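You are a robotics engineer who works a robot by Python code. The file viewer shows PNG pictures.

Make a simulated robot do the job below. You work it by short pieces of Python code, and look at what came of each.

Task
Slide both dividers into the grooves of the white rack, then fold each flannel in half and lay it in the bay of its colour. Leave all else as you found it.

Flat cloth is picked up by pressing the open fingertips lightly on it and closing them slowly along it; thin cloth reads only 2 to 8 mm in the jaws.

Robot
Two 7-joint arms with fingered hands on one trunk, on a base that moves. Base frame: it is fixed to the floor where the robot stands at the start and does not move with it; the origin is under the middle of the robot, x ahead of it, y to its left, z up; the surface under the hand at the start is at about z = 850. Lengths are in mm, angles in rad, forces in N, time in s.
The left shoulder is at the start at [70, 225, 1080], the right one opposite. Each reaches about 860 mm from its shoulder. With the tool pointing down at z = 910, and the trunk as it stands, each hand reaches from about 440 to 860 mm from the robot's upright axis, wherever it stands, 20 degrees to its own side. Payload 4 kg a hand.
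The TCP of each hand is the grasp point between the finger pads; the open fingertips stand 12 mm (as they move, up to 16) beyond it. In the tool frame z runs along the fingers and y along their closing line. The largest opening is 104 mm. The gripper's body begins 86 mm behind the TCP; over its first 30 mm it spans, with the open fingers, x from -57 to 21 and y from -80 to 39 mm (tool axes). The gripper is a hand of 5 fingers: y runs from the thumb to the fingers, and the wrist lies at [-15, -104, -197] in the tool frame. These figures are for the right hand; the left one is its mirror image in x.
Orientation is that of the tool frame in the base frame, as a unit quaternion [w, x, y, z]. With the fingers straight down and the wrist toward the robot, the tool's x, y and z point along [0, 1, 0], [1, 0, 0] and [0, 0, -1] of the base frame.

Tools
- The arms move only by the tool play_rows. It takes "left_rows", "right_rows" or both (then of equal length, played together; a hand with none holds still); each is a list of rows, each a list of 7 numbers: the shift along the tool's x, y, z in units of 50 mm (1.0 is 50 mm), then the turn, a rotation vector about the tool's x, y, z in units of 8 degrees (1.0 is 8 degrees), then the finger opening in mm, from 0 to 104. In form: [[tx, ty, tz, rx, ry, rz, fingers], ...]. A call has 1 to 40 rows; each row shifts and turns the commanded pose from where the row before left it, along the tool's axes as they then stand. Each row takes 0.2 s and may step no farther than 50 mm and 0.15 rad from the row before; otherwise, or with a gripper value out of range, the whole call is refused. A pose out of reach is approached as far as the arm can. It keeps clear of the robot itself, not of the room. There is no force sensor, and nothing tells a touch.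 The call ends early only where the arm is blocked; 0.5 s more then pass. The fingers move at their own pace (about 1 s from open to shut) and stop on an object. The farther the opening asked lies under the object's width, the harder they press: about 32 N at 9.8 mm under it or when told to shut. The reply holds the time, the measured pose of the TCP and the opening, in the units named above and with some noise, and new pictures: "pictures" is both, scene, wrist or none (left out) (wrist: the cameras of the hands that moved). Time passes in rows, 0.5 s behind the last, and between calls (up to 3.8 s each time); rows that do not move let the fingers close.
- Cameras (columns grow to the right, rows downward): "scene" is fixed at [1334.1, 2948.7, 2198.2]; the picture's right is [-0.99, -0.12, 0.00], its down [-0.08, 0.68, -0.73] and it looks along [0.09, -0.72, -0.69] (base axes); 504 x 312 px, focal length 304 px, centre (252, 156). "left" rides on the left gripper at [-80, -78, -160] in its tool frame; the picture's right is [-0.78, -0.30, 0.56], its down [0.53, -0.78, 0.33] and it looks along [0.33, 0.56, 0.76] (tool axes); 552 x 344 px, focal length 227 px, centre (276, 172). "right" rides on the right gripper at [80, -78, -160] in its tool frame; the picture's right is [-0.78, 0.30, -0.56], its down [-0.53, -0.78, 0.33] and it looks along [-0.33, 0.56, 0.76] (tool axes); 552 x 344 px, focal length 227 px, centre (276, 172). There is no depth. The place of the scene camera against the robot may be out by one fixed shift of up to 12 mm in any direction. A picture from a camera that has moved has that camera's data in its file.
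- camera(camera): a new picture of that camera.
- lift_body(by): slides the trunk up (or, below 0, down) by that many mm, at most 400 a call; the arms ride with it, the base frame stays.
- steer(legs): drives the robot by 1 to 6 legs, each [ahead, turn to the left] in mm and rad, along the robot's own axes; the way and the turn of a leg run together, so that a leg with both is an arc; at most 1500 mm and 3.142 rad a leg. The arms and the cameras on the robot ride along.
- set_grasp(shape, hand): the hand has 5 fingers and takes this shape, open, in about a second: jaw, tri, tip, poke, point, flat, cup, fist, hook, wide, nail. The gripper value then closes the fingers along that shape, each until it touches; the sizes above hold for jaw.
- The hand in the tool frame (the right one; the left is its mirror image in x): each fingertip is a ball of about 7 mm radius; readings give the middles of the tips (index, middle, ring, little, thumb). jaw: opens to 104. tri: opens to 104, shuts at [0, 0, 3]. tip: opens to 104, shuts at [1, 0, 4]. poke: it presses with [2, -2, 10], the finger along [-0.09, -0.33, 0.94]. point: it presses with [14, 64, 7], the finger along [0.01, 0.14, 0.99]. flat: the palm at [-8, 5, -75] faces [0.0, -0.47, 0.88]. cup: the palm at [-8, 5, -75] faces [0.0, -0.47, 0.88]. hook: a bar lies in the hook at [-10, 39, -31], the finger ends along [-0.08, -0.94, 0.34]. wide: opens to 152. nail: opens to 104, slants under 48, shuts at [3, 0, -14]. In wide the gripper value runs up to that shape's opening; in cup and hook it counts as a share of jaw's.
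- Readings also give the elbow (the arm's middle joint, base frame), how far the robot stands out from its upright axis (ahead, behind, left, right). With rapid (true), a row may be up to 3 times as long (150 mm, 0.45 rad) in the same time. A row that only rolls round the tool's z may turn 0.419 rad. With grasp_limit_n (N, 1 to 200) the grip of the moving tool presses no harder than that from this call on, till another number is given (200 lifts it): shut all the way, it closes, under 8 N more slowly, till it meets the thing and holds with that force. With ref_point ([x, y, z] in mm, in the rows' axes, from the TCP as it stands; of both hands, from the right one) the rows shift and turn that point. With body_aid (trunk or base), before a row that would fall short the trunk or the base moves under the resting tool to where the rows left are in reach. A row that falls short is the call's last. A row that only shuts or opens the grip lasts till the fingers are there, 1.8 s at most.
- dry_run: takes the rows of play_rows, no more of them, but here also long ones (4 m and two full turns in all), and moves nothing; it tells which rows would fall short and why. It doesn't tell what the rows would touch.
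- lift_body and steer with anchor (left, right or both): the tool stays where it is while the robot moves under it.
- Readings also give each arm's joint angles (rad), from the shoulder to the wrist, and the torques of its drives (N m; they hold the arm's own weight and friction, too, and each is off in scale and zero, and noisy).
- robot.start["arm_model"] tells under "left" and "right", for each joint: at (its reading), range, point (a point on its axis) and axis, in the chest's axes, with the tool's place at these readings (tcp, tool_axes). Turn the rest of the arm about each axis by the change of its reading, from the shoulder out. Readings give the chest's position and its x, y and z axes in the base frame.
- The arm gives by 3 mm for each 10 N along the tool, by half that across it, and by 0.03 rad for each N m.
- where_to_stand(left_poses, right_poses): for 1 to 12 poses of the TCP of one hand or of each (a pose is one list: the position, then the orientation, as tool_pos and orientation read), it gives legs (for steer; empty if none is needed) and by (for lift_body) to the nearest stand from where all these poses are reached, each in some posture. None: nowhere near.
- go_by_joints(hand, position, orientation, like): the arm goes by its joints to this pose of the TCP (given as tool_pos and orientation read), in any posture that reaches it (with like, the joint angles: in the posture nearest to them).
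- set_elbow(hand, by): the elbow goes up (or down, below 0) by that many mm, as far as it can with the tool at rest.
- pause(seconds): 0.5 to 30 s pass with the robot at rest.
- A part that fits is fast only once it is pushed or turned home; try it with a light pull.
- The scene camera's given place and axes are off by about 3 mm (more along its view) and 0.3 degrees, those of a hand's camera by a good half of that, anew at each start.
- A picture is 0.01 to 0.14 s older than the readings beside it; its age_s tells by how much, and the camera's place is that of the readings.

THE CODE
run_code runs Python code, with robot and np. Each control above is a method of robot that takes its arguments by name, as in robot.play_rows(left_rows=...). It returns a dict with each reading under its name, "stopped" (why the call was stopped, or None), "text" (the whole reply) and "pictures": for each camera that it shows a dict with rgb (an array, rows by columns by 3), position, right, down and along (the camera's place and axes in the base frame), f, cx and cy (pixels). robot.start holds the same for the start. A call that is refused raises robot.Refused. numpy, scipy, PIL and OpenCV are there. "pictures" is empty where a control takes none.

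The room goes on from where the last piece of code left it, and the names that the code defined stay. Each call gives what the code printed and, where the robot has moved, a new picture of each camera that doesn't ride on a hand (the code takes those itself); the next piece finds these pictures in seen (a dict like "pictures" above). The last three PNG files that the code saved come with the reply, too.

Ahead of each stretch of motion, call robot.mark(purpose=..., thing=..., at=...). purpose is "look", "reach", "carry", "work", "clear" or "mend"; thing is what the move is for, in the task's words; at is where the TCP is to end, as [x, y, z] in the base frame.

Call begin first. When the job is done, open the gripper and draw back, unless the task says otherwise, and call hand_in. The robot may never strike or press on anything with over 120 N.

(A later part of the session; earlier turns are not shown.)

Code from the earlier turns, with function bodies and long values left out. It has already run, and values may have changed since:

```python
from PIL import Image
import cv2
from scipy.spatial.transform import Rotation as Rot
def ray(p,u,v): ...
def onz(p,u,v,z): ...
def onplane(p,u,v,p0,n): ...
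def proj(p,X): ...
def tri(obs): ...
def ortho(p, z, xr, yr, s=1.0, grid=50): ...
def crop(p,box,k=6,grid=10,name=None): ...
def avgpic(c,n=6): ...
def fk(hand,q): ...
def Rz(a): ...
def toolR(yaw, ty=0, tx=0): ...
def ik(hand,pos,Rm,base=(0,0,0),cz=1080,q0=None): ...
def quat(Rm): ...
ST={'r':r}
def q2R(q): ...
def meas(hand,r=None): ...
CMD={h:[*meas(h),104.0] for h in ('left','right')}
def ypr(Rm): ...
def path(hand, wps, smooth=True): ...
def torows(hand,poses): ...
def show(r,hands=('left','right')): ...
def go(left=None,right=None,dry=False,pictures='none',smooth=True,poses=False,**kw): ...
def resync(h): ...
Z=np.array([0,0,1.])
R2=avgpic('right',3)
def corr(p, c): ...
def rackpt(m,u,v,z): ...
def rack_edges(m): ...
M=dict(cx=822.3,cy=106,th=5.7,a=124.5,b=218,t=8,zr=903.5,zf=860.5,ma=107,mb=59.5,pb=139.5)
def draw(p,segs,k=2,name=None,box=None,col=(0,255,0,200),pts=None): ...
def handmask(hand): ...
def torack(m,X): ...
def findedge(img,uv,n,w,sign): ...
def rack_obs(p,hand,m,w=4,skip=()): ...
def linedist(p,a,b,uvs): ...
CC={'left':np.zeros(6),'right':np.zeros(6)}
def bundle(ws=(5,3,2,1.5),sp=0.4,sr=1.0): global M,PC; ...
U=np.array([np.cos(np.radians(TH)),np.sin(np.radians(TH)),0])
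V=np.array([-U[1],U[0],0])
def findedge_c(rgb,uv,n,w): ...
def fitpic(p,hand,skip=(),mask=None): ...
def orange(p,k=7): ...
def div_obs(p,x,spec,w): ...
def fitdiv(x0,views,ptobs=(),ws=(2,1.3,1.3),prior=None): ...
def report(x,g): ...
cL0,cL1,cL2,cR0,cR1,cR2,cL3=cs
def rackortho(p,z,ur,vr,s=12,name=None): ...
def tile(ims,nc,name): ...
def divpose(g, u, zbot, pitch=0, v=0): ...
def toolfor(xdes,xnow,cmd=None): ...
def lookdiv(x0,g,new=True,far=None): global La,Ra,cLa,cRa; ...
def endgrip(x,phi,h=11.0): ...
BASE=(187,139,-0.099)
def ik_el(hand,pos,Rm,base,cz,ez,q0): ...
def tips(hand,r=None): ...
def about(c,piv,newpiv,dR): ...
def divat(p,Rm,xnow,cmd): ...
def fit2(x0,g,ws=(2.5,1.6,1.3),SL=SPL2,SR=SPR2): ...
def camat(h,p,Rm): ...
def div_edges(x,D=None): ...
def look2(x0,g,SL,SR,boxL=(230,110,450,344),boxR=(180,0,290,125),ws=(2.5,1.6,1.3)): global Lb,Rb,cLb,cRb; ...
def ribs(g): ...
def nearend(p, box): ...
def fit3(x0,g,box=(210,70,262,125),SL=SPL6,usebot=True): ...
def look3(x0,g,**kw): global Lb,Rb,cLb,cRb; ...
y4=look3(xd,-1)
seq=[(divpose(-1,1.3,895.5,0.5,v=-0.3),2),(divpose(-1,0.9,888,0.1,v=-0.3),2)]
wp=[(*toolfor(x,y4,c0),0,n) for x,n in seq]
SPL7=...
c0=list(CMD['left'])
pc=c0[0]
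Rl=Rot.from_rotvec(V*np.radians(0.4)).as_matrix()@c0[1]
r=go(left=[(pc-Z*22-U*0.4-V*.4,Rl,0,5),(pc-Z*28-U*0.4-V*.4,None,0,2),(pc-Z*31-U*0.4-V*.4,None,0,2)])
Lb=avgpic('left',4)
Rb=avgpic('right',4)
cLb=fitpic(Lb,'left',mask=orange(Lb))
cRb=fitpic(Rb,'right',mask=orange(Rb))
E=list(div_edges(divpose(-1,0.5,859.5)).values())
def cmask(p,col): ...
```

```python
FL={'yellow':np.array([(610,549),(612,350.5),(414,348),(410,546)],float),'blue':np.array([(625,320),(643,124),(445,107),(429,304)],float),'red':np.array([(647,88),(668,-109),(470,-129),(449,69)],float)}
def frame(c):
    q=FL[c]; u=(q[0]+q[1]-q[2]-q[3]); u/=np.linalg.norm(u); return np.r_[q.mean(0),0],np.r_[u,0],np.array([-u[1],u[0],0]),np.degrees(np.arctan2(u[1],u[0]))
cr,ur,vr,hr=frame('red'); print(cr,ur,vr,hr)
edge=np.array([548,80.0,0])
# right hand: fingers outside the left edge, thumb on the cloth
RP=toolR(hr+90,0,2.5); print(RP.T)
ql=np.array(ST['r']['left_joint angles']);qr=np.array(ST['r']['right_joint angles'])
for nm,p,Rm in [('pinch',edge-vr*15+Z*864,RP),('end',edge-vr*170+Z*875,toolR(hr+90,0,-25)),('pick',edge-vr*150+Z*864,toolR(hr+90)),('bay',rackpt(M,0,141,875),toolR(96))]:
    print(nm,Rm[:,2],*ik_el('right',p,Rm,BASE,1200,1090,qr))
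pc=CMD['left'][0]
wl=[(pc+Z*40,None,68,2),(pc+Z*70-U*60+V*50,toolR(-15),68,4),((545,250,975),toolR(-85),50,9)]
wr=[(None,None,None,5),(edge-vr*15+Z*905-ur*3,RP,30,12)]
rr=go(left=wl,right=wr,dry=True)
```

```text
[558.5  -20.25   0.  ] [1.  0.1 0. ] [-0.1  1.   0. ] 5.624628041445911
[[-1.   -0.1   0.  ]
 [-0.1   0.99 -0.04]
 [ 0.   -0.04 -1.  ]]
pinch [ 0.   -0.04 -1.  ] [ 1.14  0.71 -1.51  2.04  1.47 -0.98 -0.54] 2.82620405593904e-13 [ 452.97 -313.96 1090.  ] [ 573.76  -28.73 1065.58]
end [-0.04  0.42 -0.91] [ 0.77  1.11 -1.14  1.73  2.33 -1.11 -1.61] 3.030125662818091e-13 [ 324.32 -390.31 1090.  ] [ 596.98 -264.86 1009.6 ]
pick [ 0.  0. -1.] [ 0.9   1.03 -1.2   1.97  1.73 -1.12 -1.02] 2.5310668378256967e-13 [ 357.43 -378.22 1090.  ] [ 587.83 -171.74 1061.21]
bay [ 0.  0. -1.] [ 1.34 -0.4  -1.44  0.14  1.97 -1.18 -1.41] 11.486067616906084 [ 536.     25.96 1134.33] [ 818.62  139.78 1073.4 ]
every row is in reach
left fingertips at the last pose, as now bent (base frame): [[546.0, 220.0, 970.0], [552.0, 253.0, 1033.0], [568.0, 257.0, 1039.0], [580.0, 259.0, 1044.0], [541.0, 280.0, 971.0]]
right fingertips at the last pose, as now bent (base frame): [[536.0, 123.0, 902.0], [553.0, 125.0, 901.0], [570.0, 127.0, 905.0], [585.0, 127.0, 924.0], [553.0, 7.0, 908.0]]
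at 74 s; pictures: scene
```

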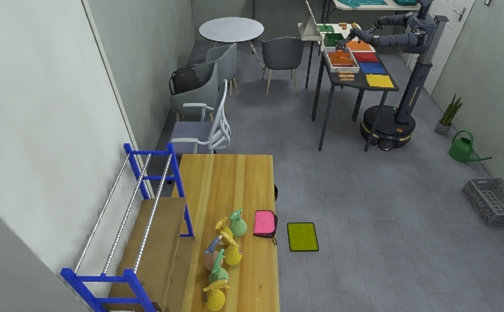

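```python
robot.mark(purpose='clear',thing='second divider',at=list(pc+Z*40))
r=go(left=[(pc+Z*2.5,None,68,2),(pc+Z*40,None,68,2)],smooth=False)
robot.mark(purpose='reach',thing='red flannel',at=list(edge-vr*15+Z*895-ur*3))
wl=[(pc+Z*70-U*60+V*50,toolR(-15),68,4),((545,250,975),toolR(-85),50,9)]
wr=[(None,None,None,2),(edge-vr*15+Z*895-ur*3,RP,30,12)]
r=go(left=wl,right=wr); print(r['right_fingertips'])
r=robot.set_grasp(shape='jaw',hand='left'); ST['r']=r; CMD['left'][2]=104; print(r['left_fingertips'],r['left_grip_width'])
def snap(n=2):
    global Lb,Rb,cLb,cRb
    Lb=avgpic('left',n);Rb=avgpic('right',n); cLb=corr(Lb,CC['left']);cRb=corr(Rb,CC['right'])
    Image.fromarray(Lb['rgb']).resize((1104,688),Image.BICUBIC).save('a.png');Image.fromarray(Rb['rgb']).resize((1104,688),Image.BICUBIC).save('b.png')
snap()
ortho(cRb,857,(430,690),(-150,160),3,grid=20).save('c.png')
print(tips('right'))
```

```text
t 75.7 stopped None
left [829.7  36.8 960.9] [ 5.83 -0.92 -0.52] grip 66.3 err [-1.15 -0.44  0.11] q [1.466, 0.093, -1.546, 1.25, 0.824, -1.415, 1.422] tq [18.87, -0.31, 6.98, 0.85, -0.87, -0.01, -0.01] elbow [609.1, 332.8, 1163.4]
t 79.7 stopped None
left [544.3 251.  973.1] [-84.84   0.22  -0.12] grip 49.9 err [-0.7  1.  -1.9] q [1.417, 1.227, -1.534, 2.398, 1.613, -0.906, -0.265] tq [9.54, 0.53, 6.45, 0.5, 0.04, 0.6, -0.03] elbow [439.6, 644.8, 1183.0]
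right [547.2  66.  896.4] [95.5   0.01  2.64] grip 29.4 err [0.72 1.22 1.4 ] q [0.949, 0.677, -1.213, 2.086, 1.412, -1.215, -0.51] tq [9.46, 2.86, 5.84, 2.77, 0.59, 0.41, 0.26] elbow [438.9, -304.9, 1052.6]
[[6.6, 21.7, 4.2], [-10.2, 21.7, 4.0], [-27.3, 21.6, -0.1], [-43.1, 25.4, -11.6], [0.6, -23.1, 2.3]]
[[-5.3, 56.3, 3.3], [11.2, 57.1, 4.7], [27.3, 53.3, 2.4], [42.7, 47.0, -15.0], [0.0, -57.4, 0.8]] 101.2
[[538.67  86.75 891.21]
 [555.39  88.37 891.4 ]
 [572.41  90.1  895.5 ]
 [587.72  95.92 906.81]
 [548.92  42.87 895.17]]
at 81 s; pictures: scene, a.png, b.png, c.png
```

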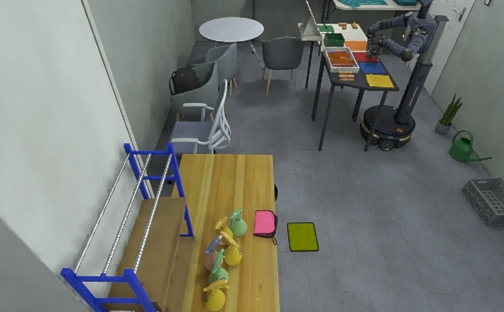

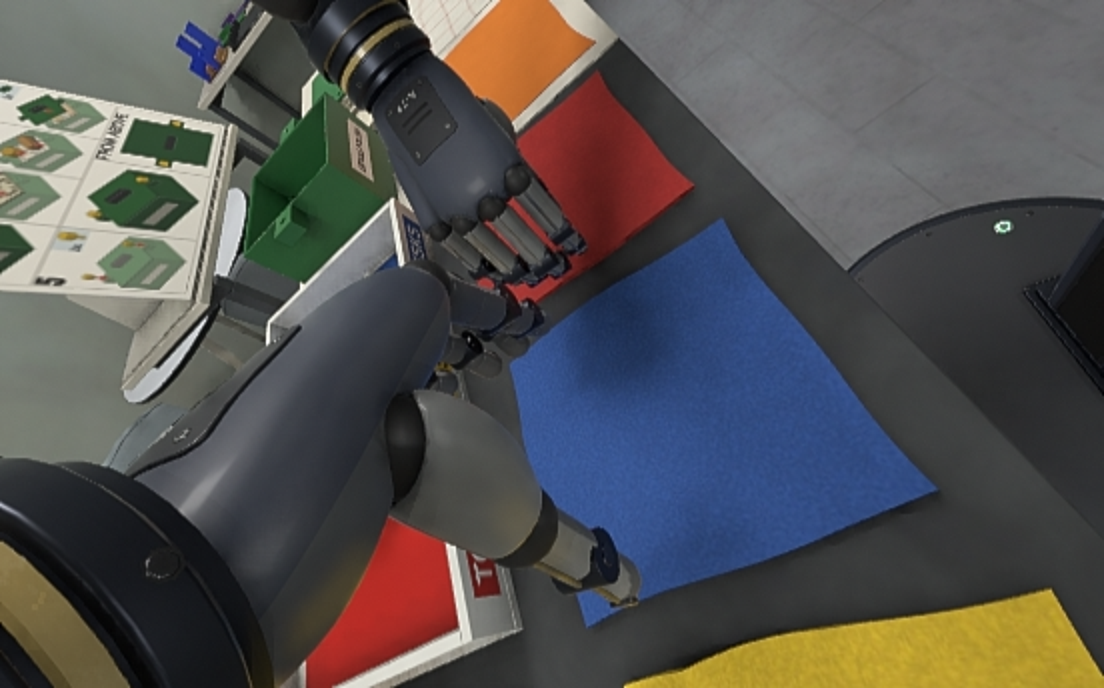

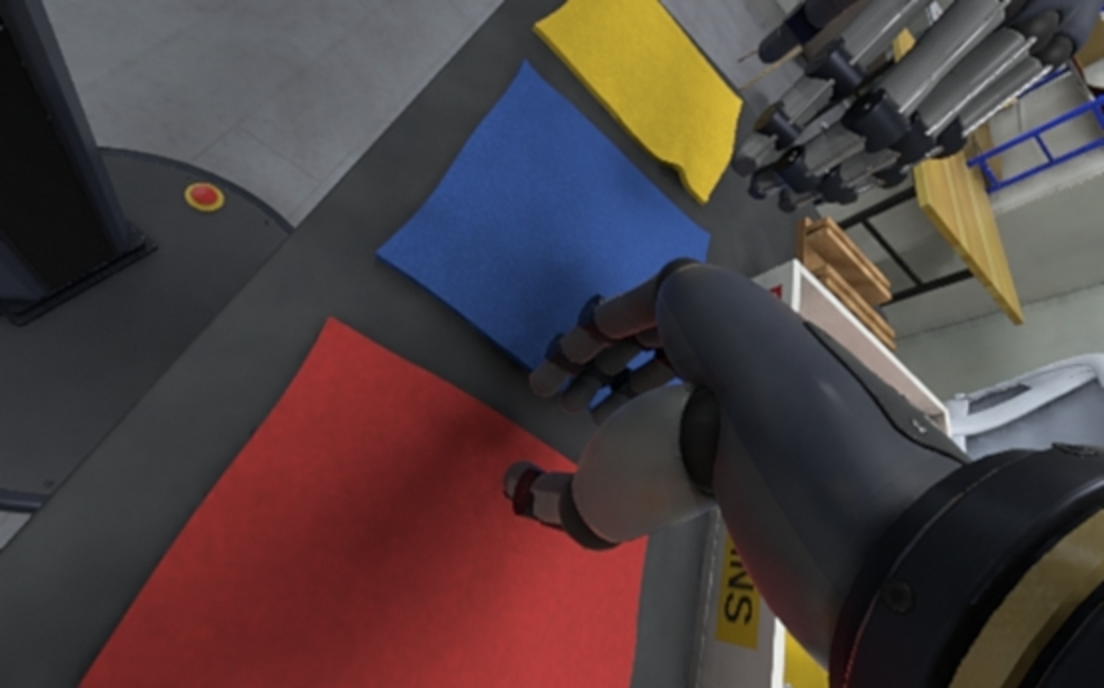

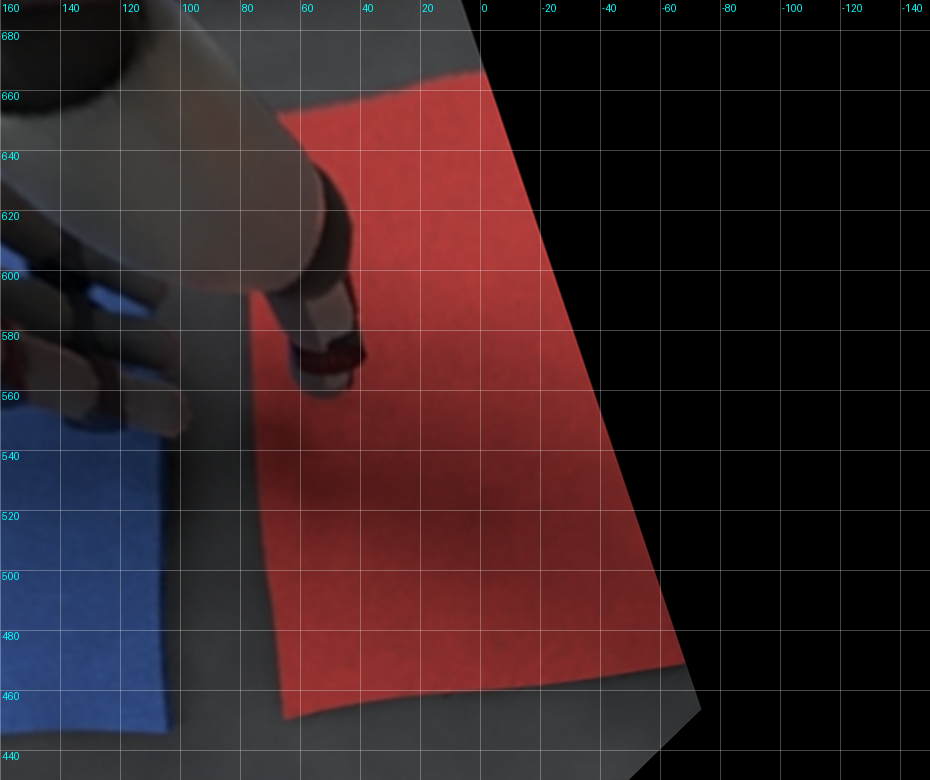

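```python
tile([draw(cRb,[],6,None,(150,110,310,270),pts=proj(cRb,tips('right'))),draw(cLb,[],6,None,(240,70,380,170),pts=proj(cLb,tips('right')))],2,'a.png')
crop(Rb,(150,110,210,170),14,grid=5,name='b.png');crop(Lb,(330,80,380,130),16,grid=5,name='c.png')
```

```text
at 81 s; pictures: a.png, b.png, c.png
```

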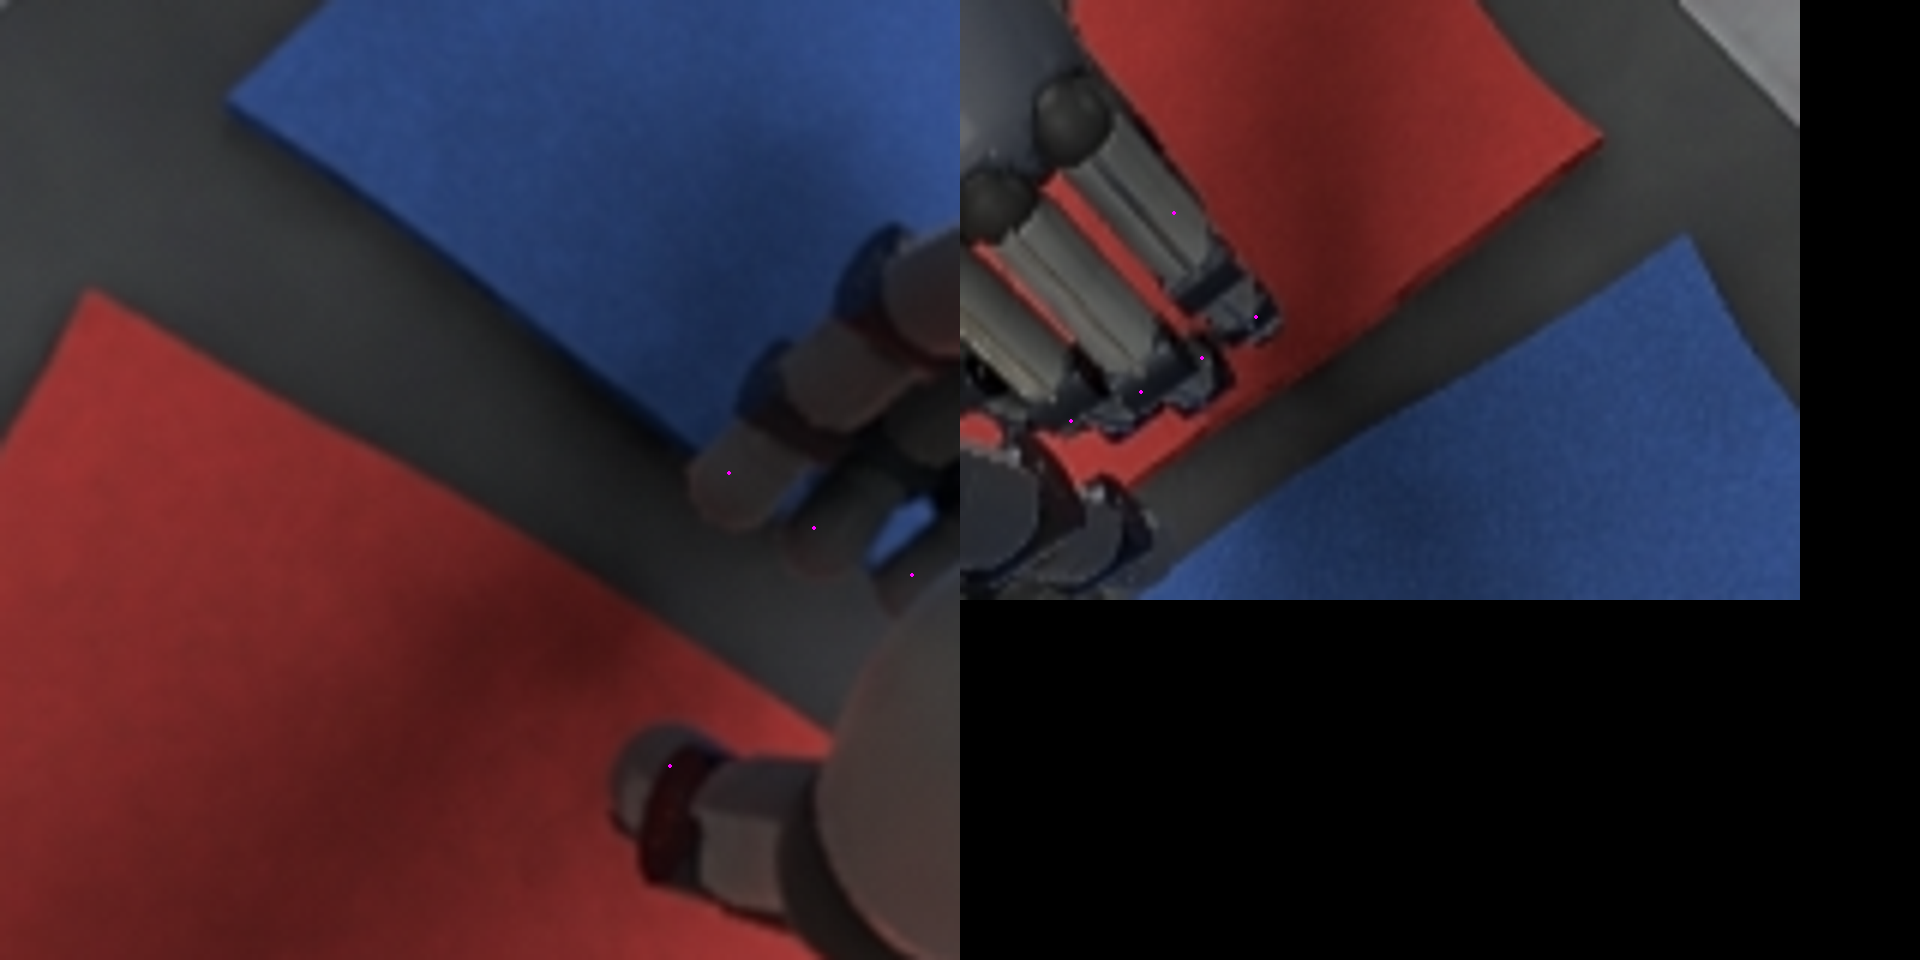

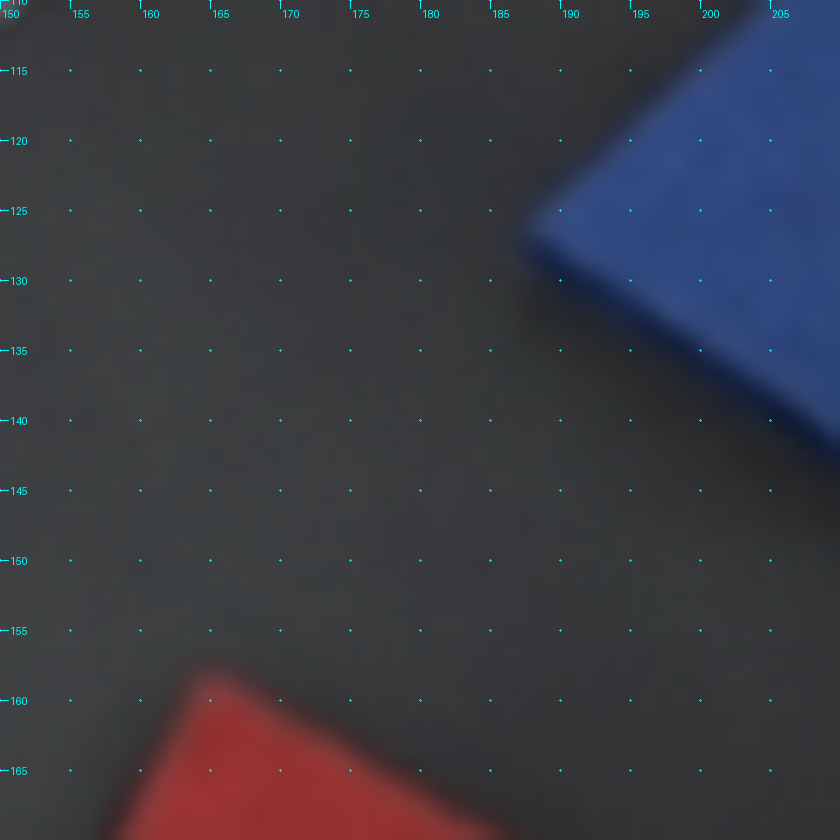

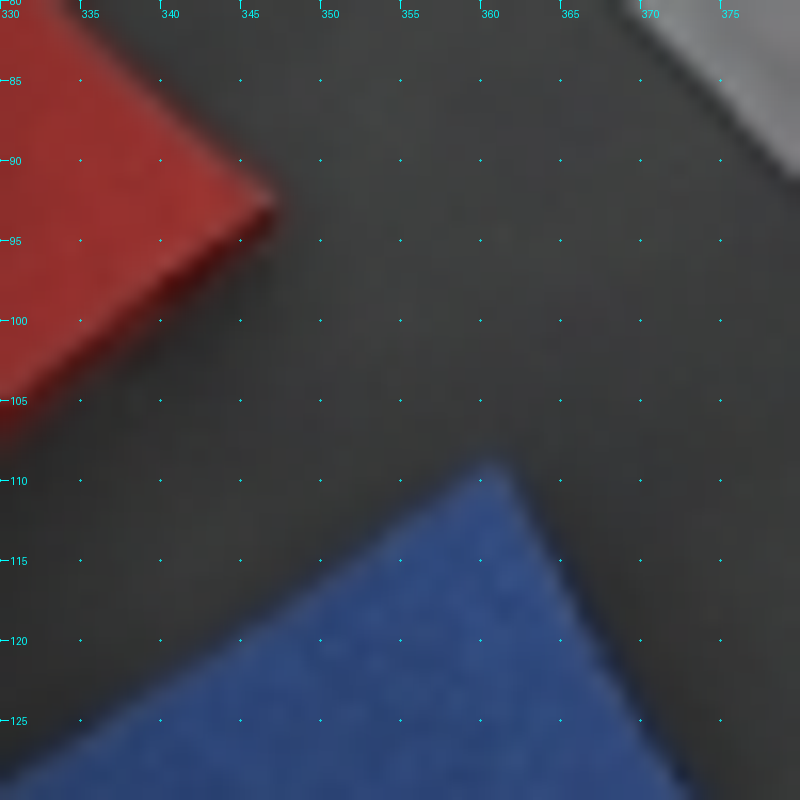

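```python
print(tri([(cRb,164.7,157.3),(cLb,347.6,92.4),(cR2,41,74)]),tri([(cRb,187.3,126.5),(cLb,360.8,108.2)]))
edge=np.array([548,78.5,0]); RP=toolR(hr+90,0,0.8)
pp=edge-vr*15.5-ur*3
robot.mark(purpose='reach',thing='red flannel',at=list(pp+Z*863))
r=go(right=[(pp+Z*871,RP,30,3),(pp+Z*864,RP,30,3)]); print(r['right_fingertips']); print(tips('right'))
snap(); crop(Rb,(190,150,330,300),7,grid=0,name='b.png'); crop(Lb,(240,70,380,170),8,grid=0,name='a.png')
```

```text
(array([449.18,  67.47, 856.56]), [array([ 0.5, -1.6]), array([-0.3, -0.1]), array([0.3, 1.2])]) (array([445.21, 105.07, 855.34]), [array([-0.2, -0.2]), array([-0.2,  0.1])])
t 82.1 stopped None
right [547.1  63.1 866.2] [95.39  0.05  1.03] grip 29.4 err [0.57 0.32 2.2 ] q [0.885, 0.693, -1.227, 2.042, 1.395, -1.15, -0.592] tq [9.11, 4.35, 6.02, 3.79, 0.58, 0.4, 0.26] elbow [421.4, -309.5, 1040.1]
[[6.6, 21.7, 4.2], [-10.3, 22.9, 3.3], [-27.3, 21.6, -0.1], [-43.1, 25.4, -11.6], [0.6, -23.1, 2.3]]
[[538.5   84.01 861.62]
 [555.21  86.8  862.48]
 [572.25  87.17 865.89]
 [587.62  92.64 877.31]
 [548.67  40.01 864.32]]
at 84 s; pictures: scene, b.png, a.png
```

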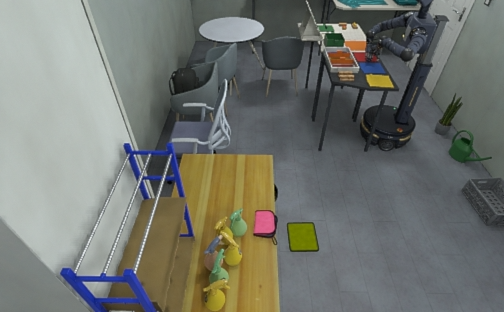

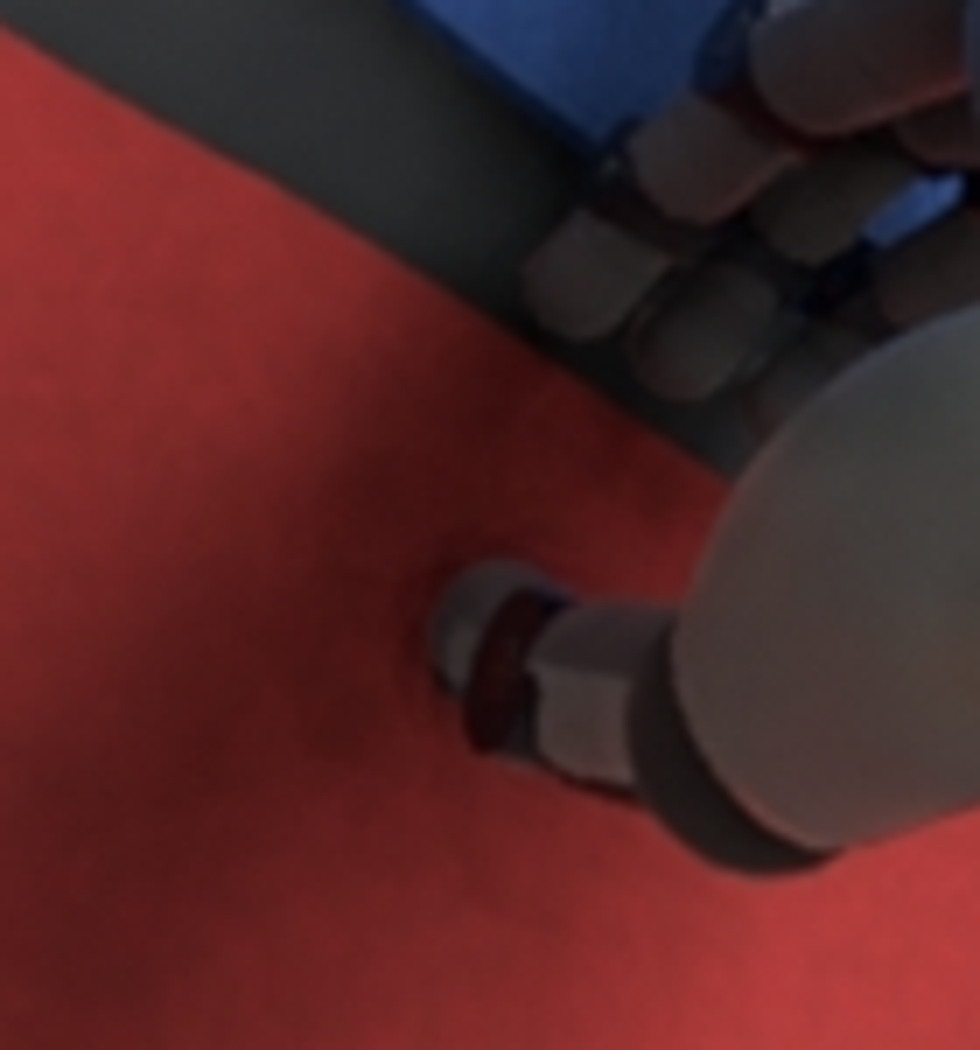

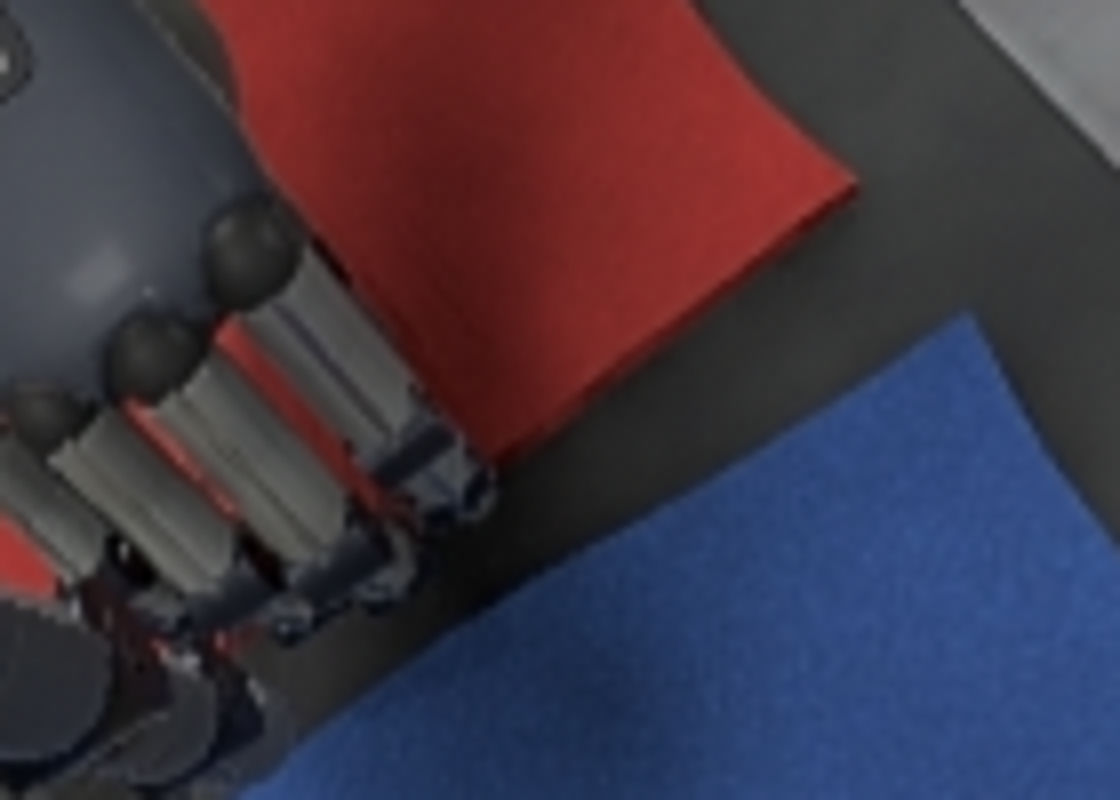

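```python
r=go(right=[(pp+Z*860,RP,30,2)]); print(r['right_fingertips']); print(tips('right'))
snap(); crop(Rb,(190,150,330,300),7,grid=0,name='b.png'); crop(Lb,(240,70,380,170),8,grid=0,name='a.png')
```

```text
t 87.1 stopped None
right [547.8  63.  864.1] [95.39  0.05  1.03] grip 29.5 err [1.27 0.22 4.1 ] q [0.88, 0.691, -1.23, 2.037, 1.389, -1.145, -0.597] tq [8.02, 4.16, 4.71, 2.43, 0.41, 0.27, 0.27] elbow [423.5, -308.4, 1041.3]
[[6.6, 21.7, 4.2], [-10.3, 22.9, 3.3], [-27.3, 21.6, -0.1], [-43.1, 25.4, -11.6], [0.6, -23.1, 2.3]]
[[539.2   83.91 859.52]
 [555.91  86.7  860.38]
 [572.95  87.07 863.79]
 [588.32  92.54 875.21]
 [549.37  39.91 862.22]]
at 89 s; pictures: scene, b.png, a.png
```

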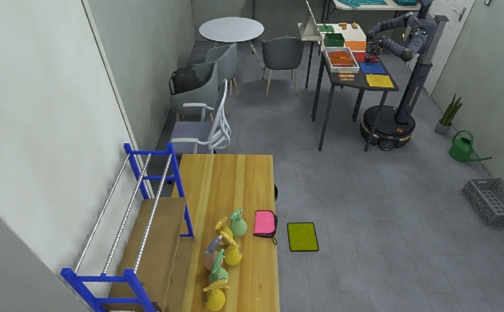

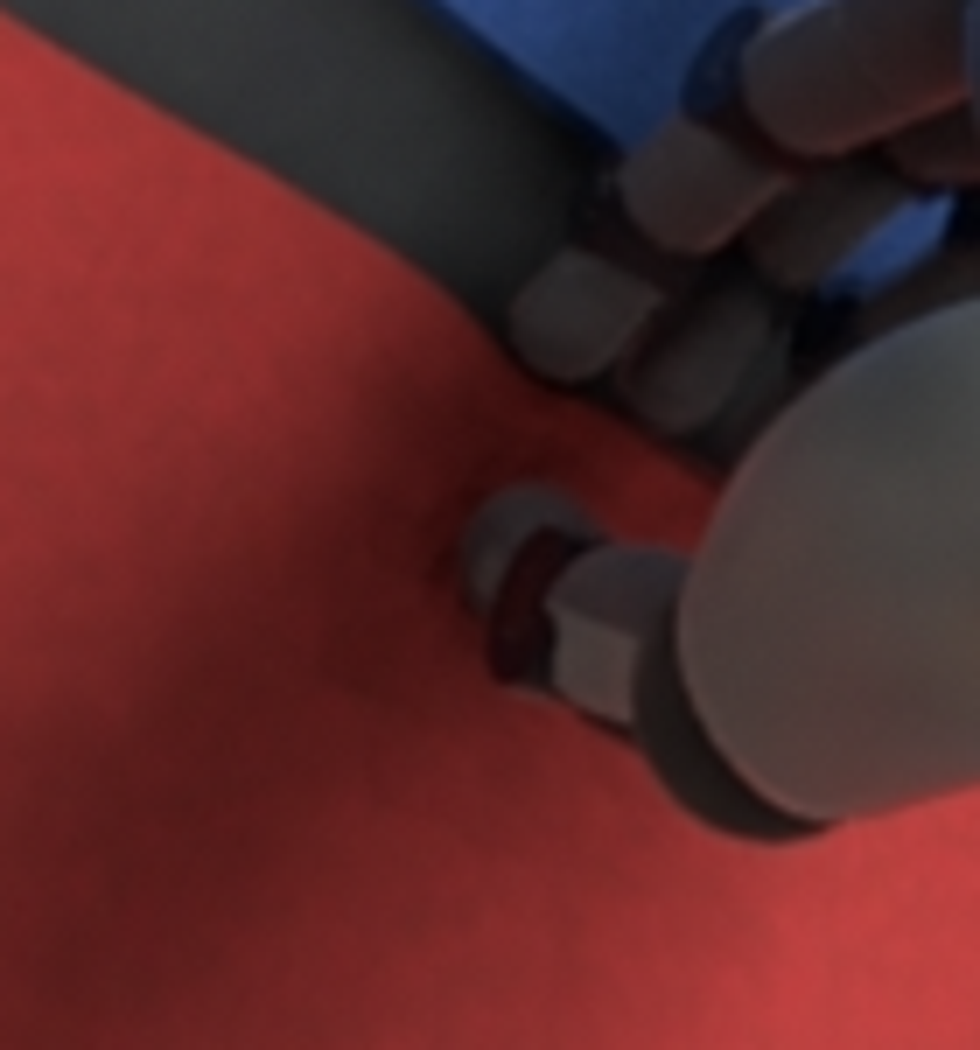

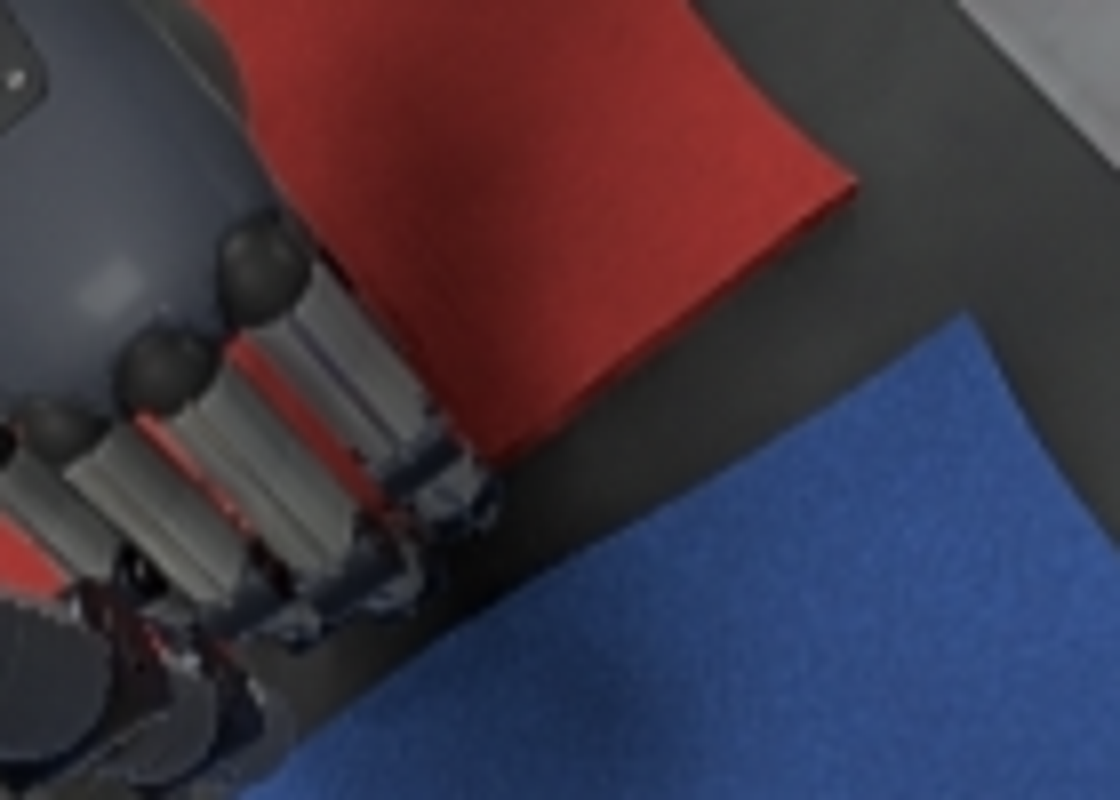

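```python
rr=robot.camera(camera='right'); print(rr['text'][:1500]); 
p=rr['pictures']['right']; crop(p,(190,150,330,300),7,grid=0,name='b.png')
```

```text
taken
at 91 s; pictures: b.png
```

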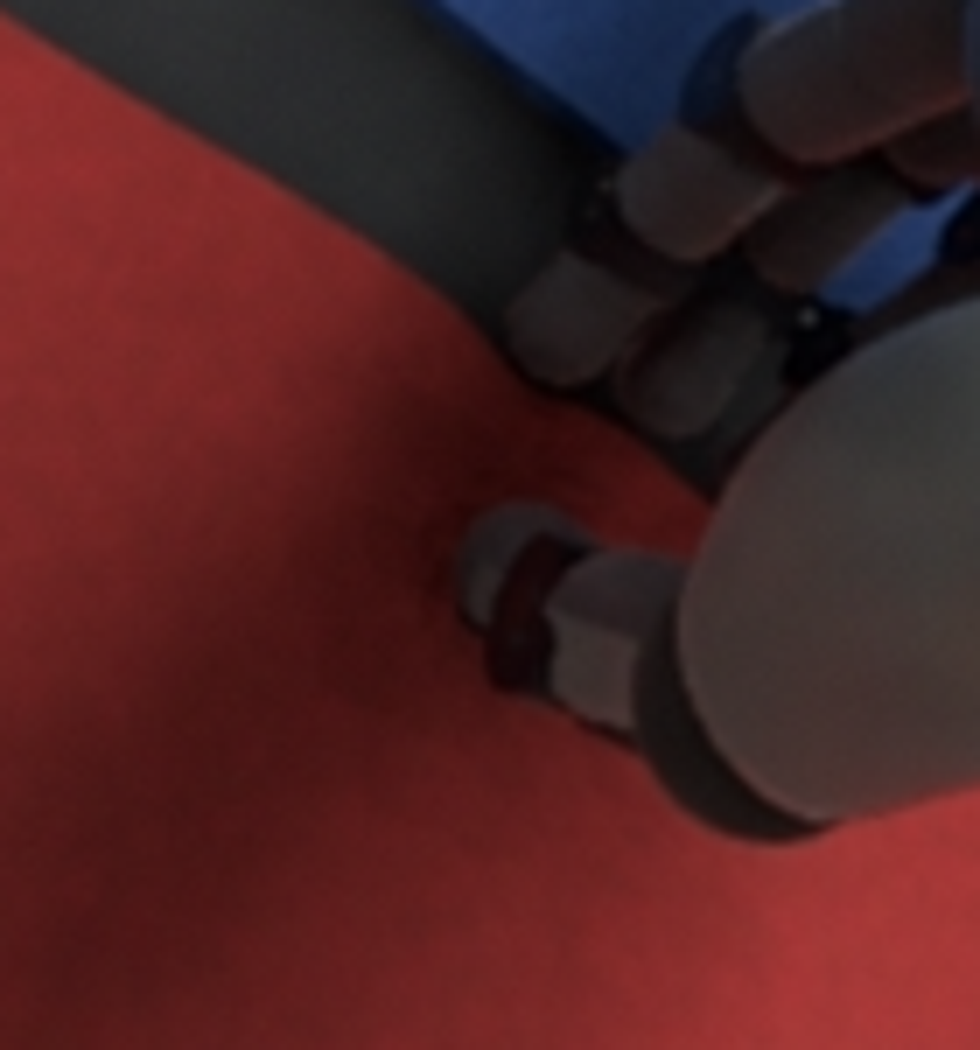

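```python
robot.mark(purpose='work',thing='red flannel',at=list(pp-vr*8+Z*861))
r=go(right=[(pp-vr*8+Z*860.5,RP,0,7),(None,None,0,2)],smooth=False,grasp_limit_n=15); print(r['right_fingertips']); print(tips('right'))
snap(1); crop(Rb,(190,150,330,300),7,grid=0,name='b.png'); crop(Lb,(240,70,380,170),8,grid=0,name='a.png')
```

```text
t 93.9 stopped None
right [547.4  55.8 863. ] [95.39  0.04  0.92] grip 7.2 err [0.08 0.98 2.5 ] q [0.876, 0.714, -1.223, 2.042, 1.405, -1.143, -0.616] tq [8.9, 4.66, 5.7, 2.68, 0.39, 0.19, 0.24] elbow [421.7, -311.9, 1041.1]
[[6.7, 11.0, 4.0], [-11.5, 9.9, 3.5], [-27.4, 7.6, -0.3], [-42.4, 8.0, -11.7], [-0.3, -0.9, 0.0]]
[[539.7   66.06 858.83]
 [557.92  66.68 859.33]
 [573.97  65.94 863.16]
 [588.85  67.93 874.54]
 [547.78  54.93 863.01]]
at 95 s; pictures: scene, b.png, a.png
```

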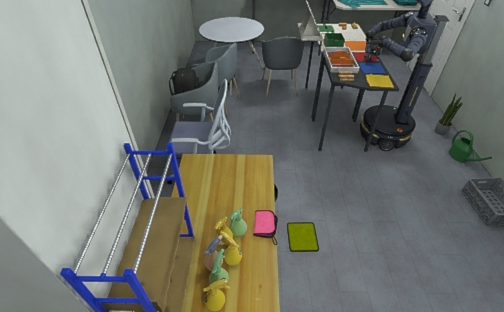

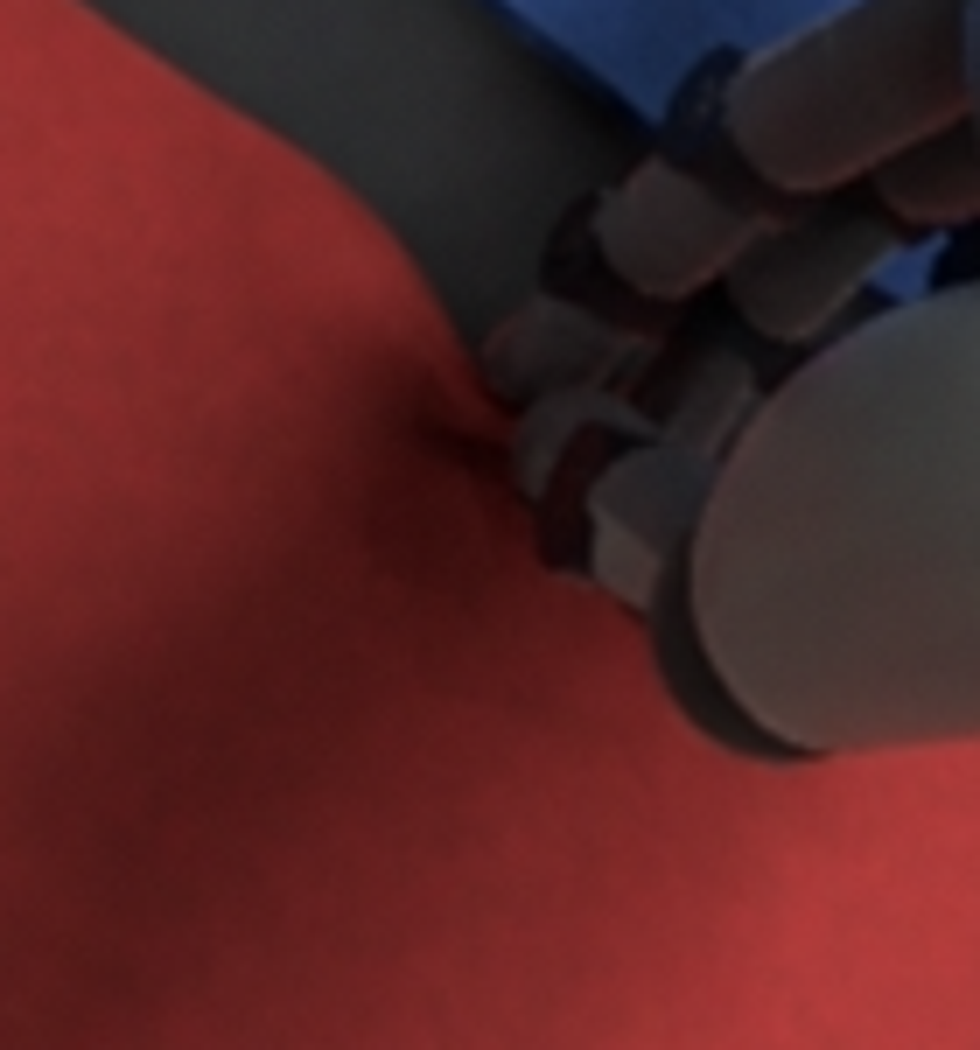

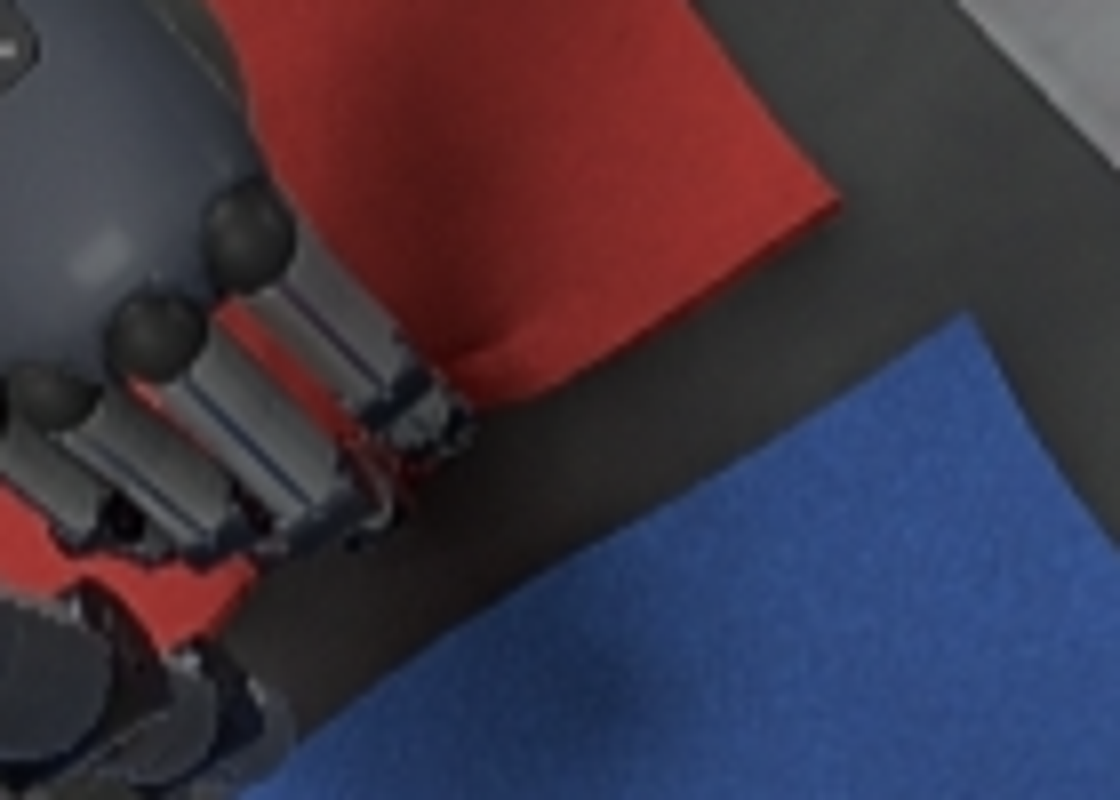

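```python
p0=CMD['right'][0].copy()
robot.mark(purpose='work',thing='red flannel',at=list(p0+Z*32-vr*10))
r=go(right=[(p0+Z*10-vr*1,RP,0,2),(p0+Z*32-vr*10,RP,0,3)]); print(r['right_fingertips'])
snap(1); crop(Rb,(100,110,340,344),5,grid=0,name='b.png'); crop(Lb,(220,30,380,170),7,grid=0,name='a.png')
```

```text
t 97.1 stopped None
right [549.   43.9 895.4] [95.39  0.05  1.03] grip 0.0 err [ 0.7  -0.97  2.9 ] q [0.923, 0.745, -1.178, 2.082, 1.471, -1.192, -0.597] tq [9.96, 3.2, 6.0, 2.76, 0.78, 0.36, 0.21] elbow [421.8, -321.1, 1055.7]
[[6.0, 5.1, 3.9], [-10.9, 3.7, 4.6], [-26.6, 4.1, 1.9], [-42.3, 4.6, -11.7], [-1.0, -1.5, 1.2]]
at 98 s; pictures: scene, b.png, a.png
```

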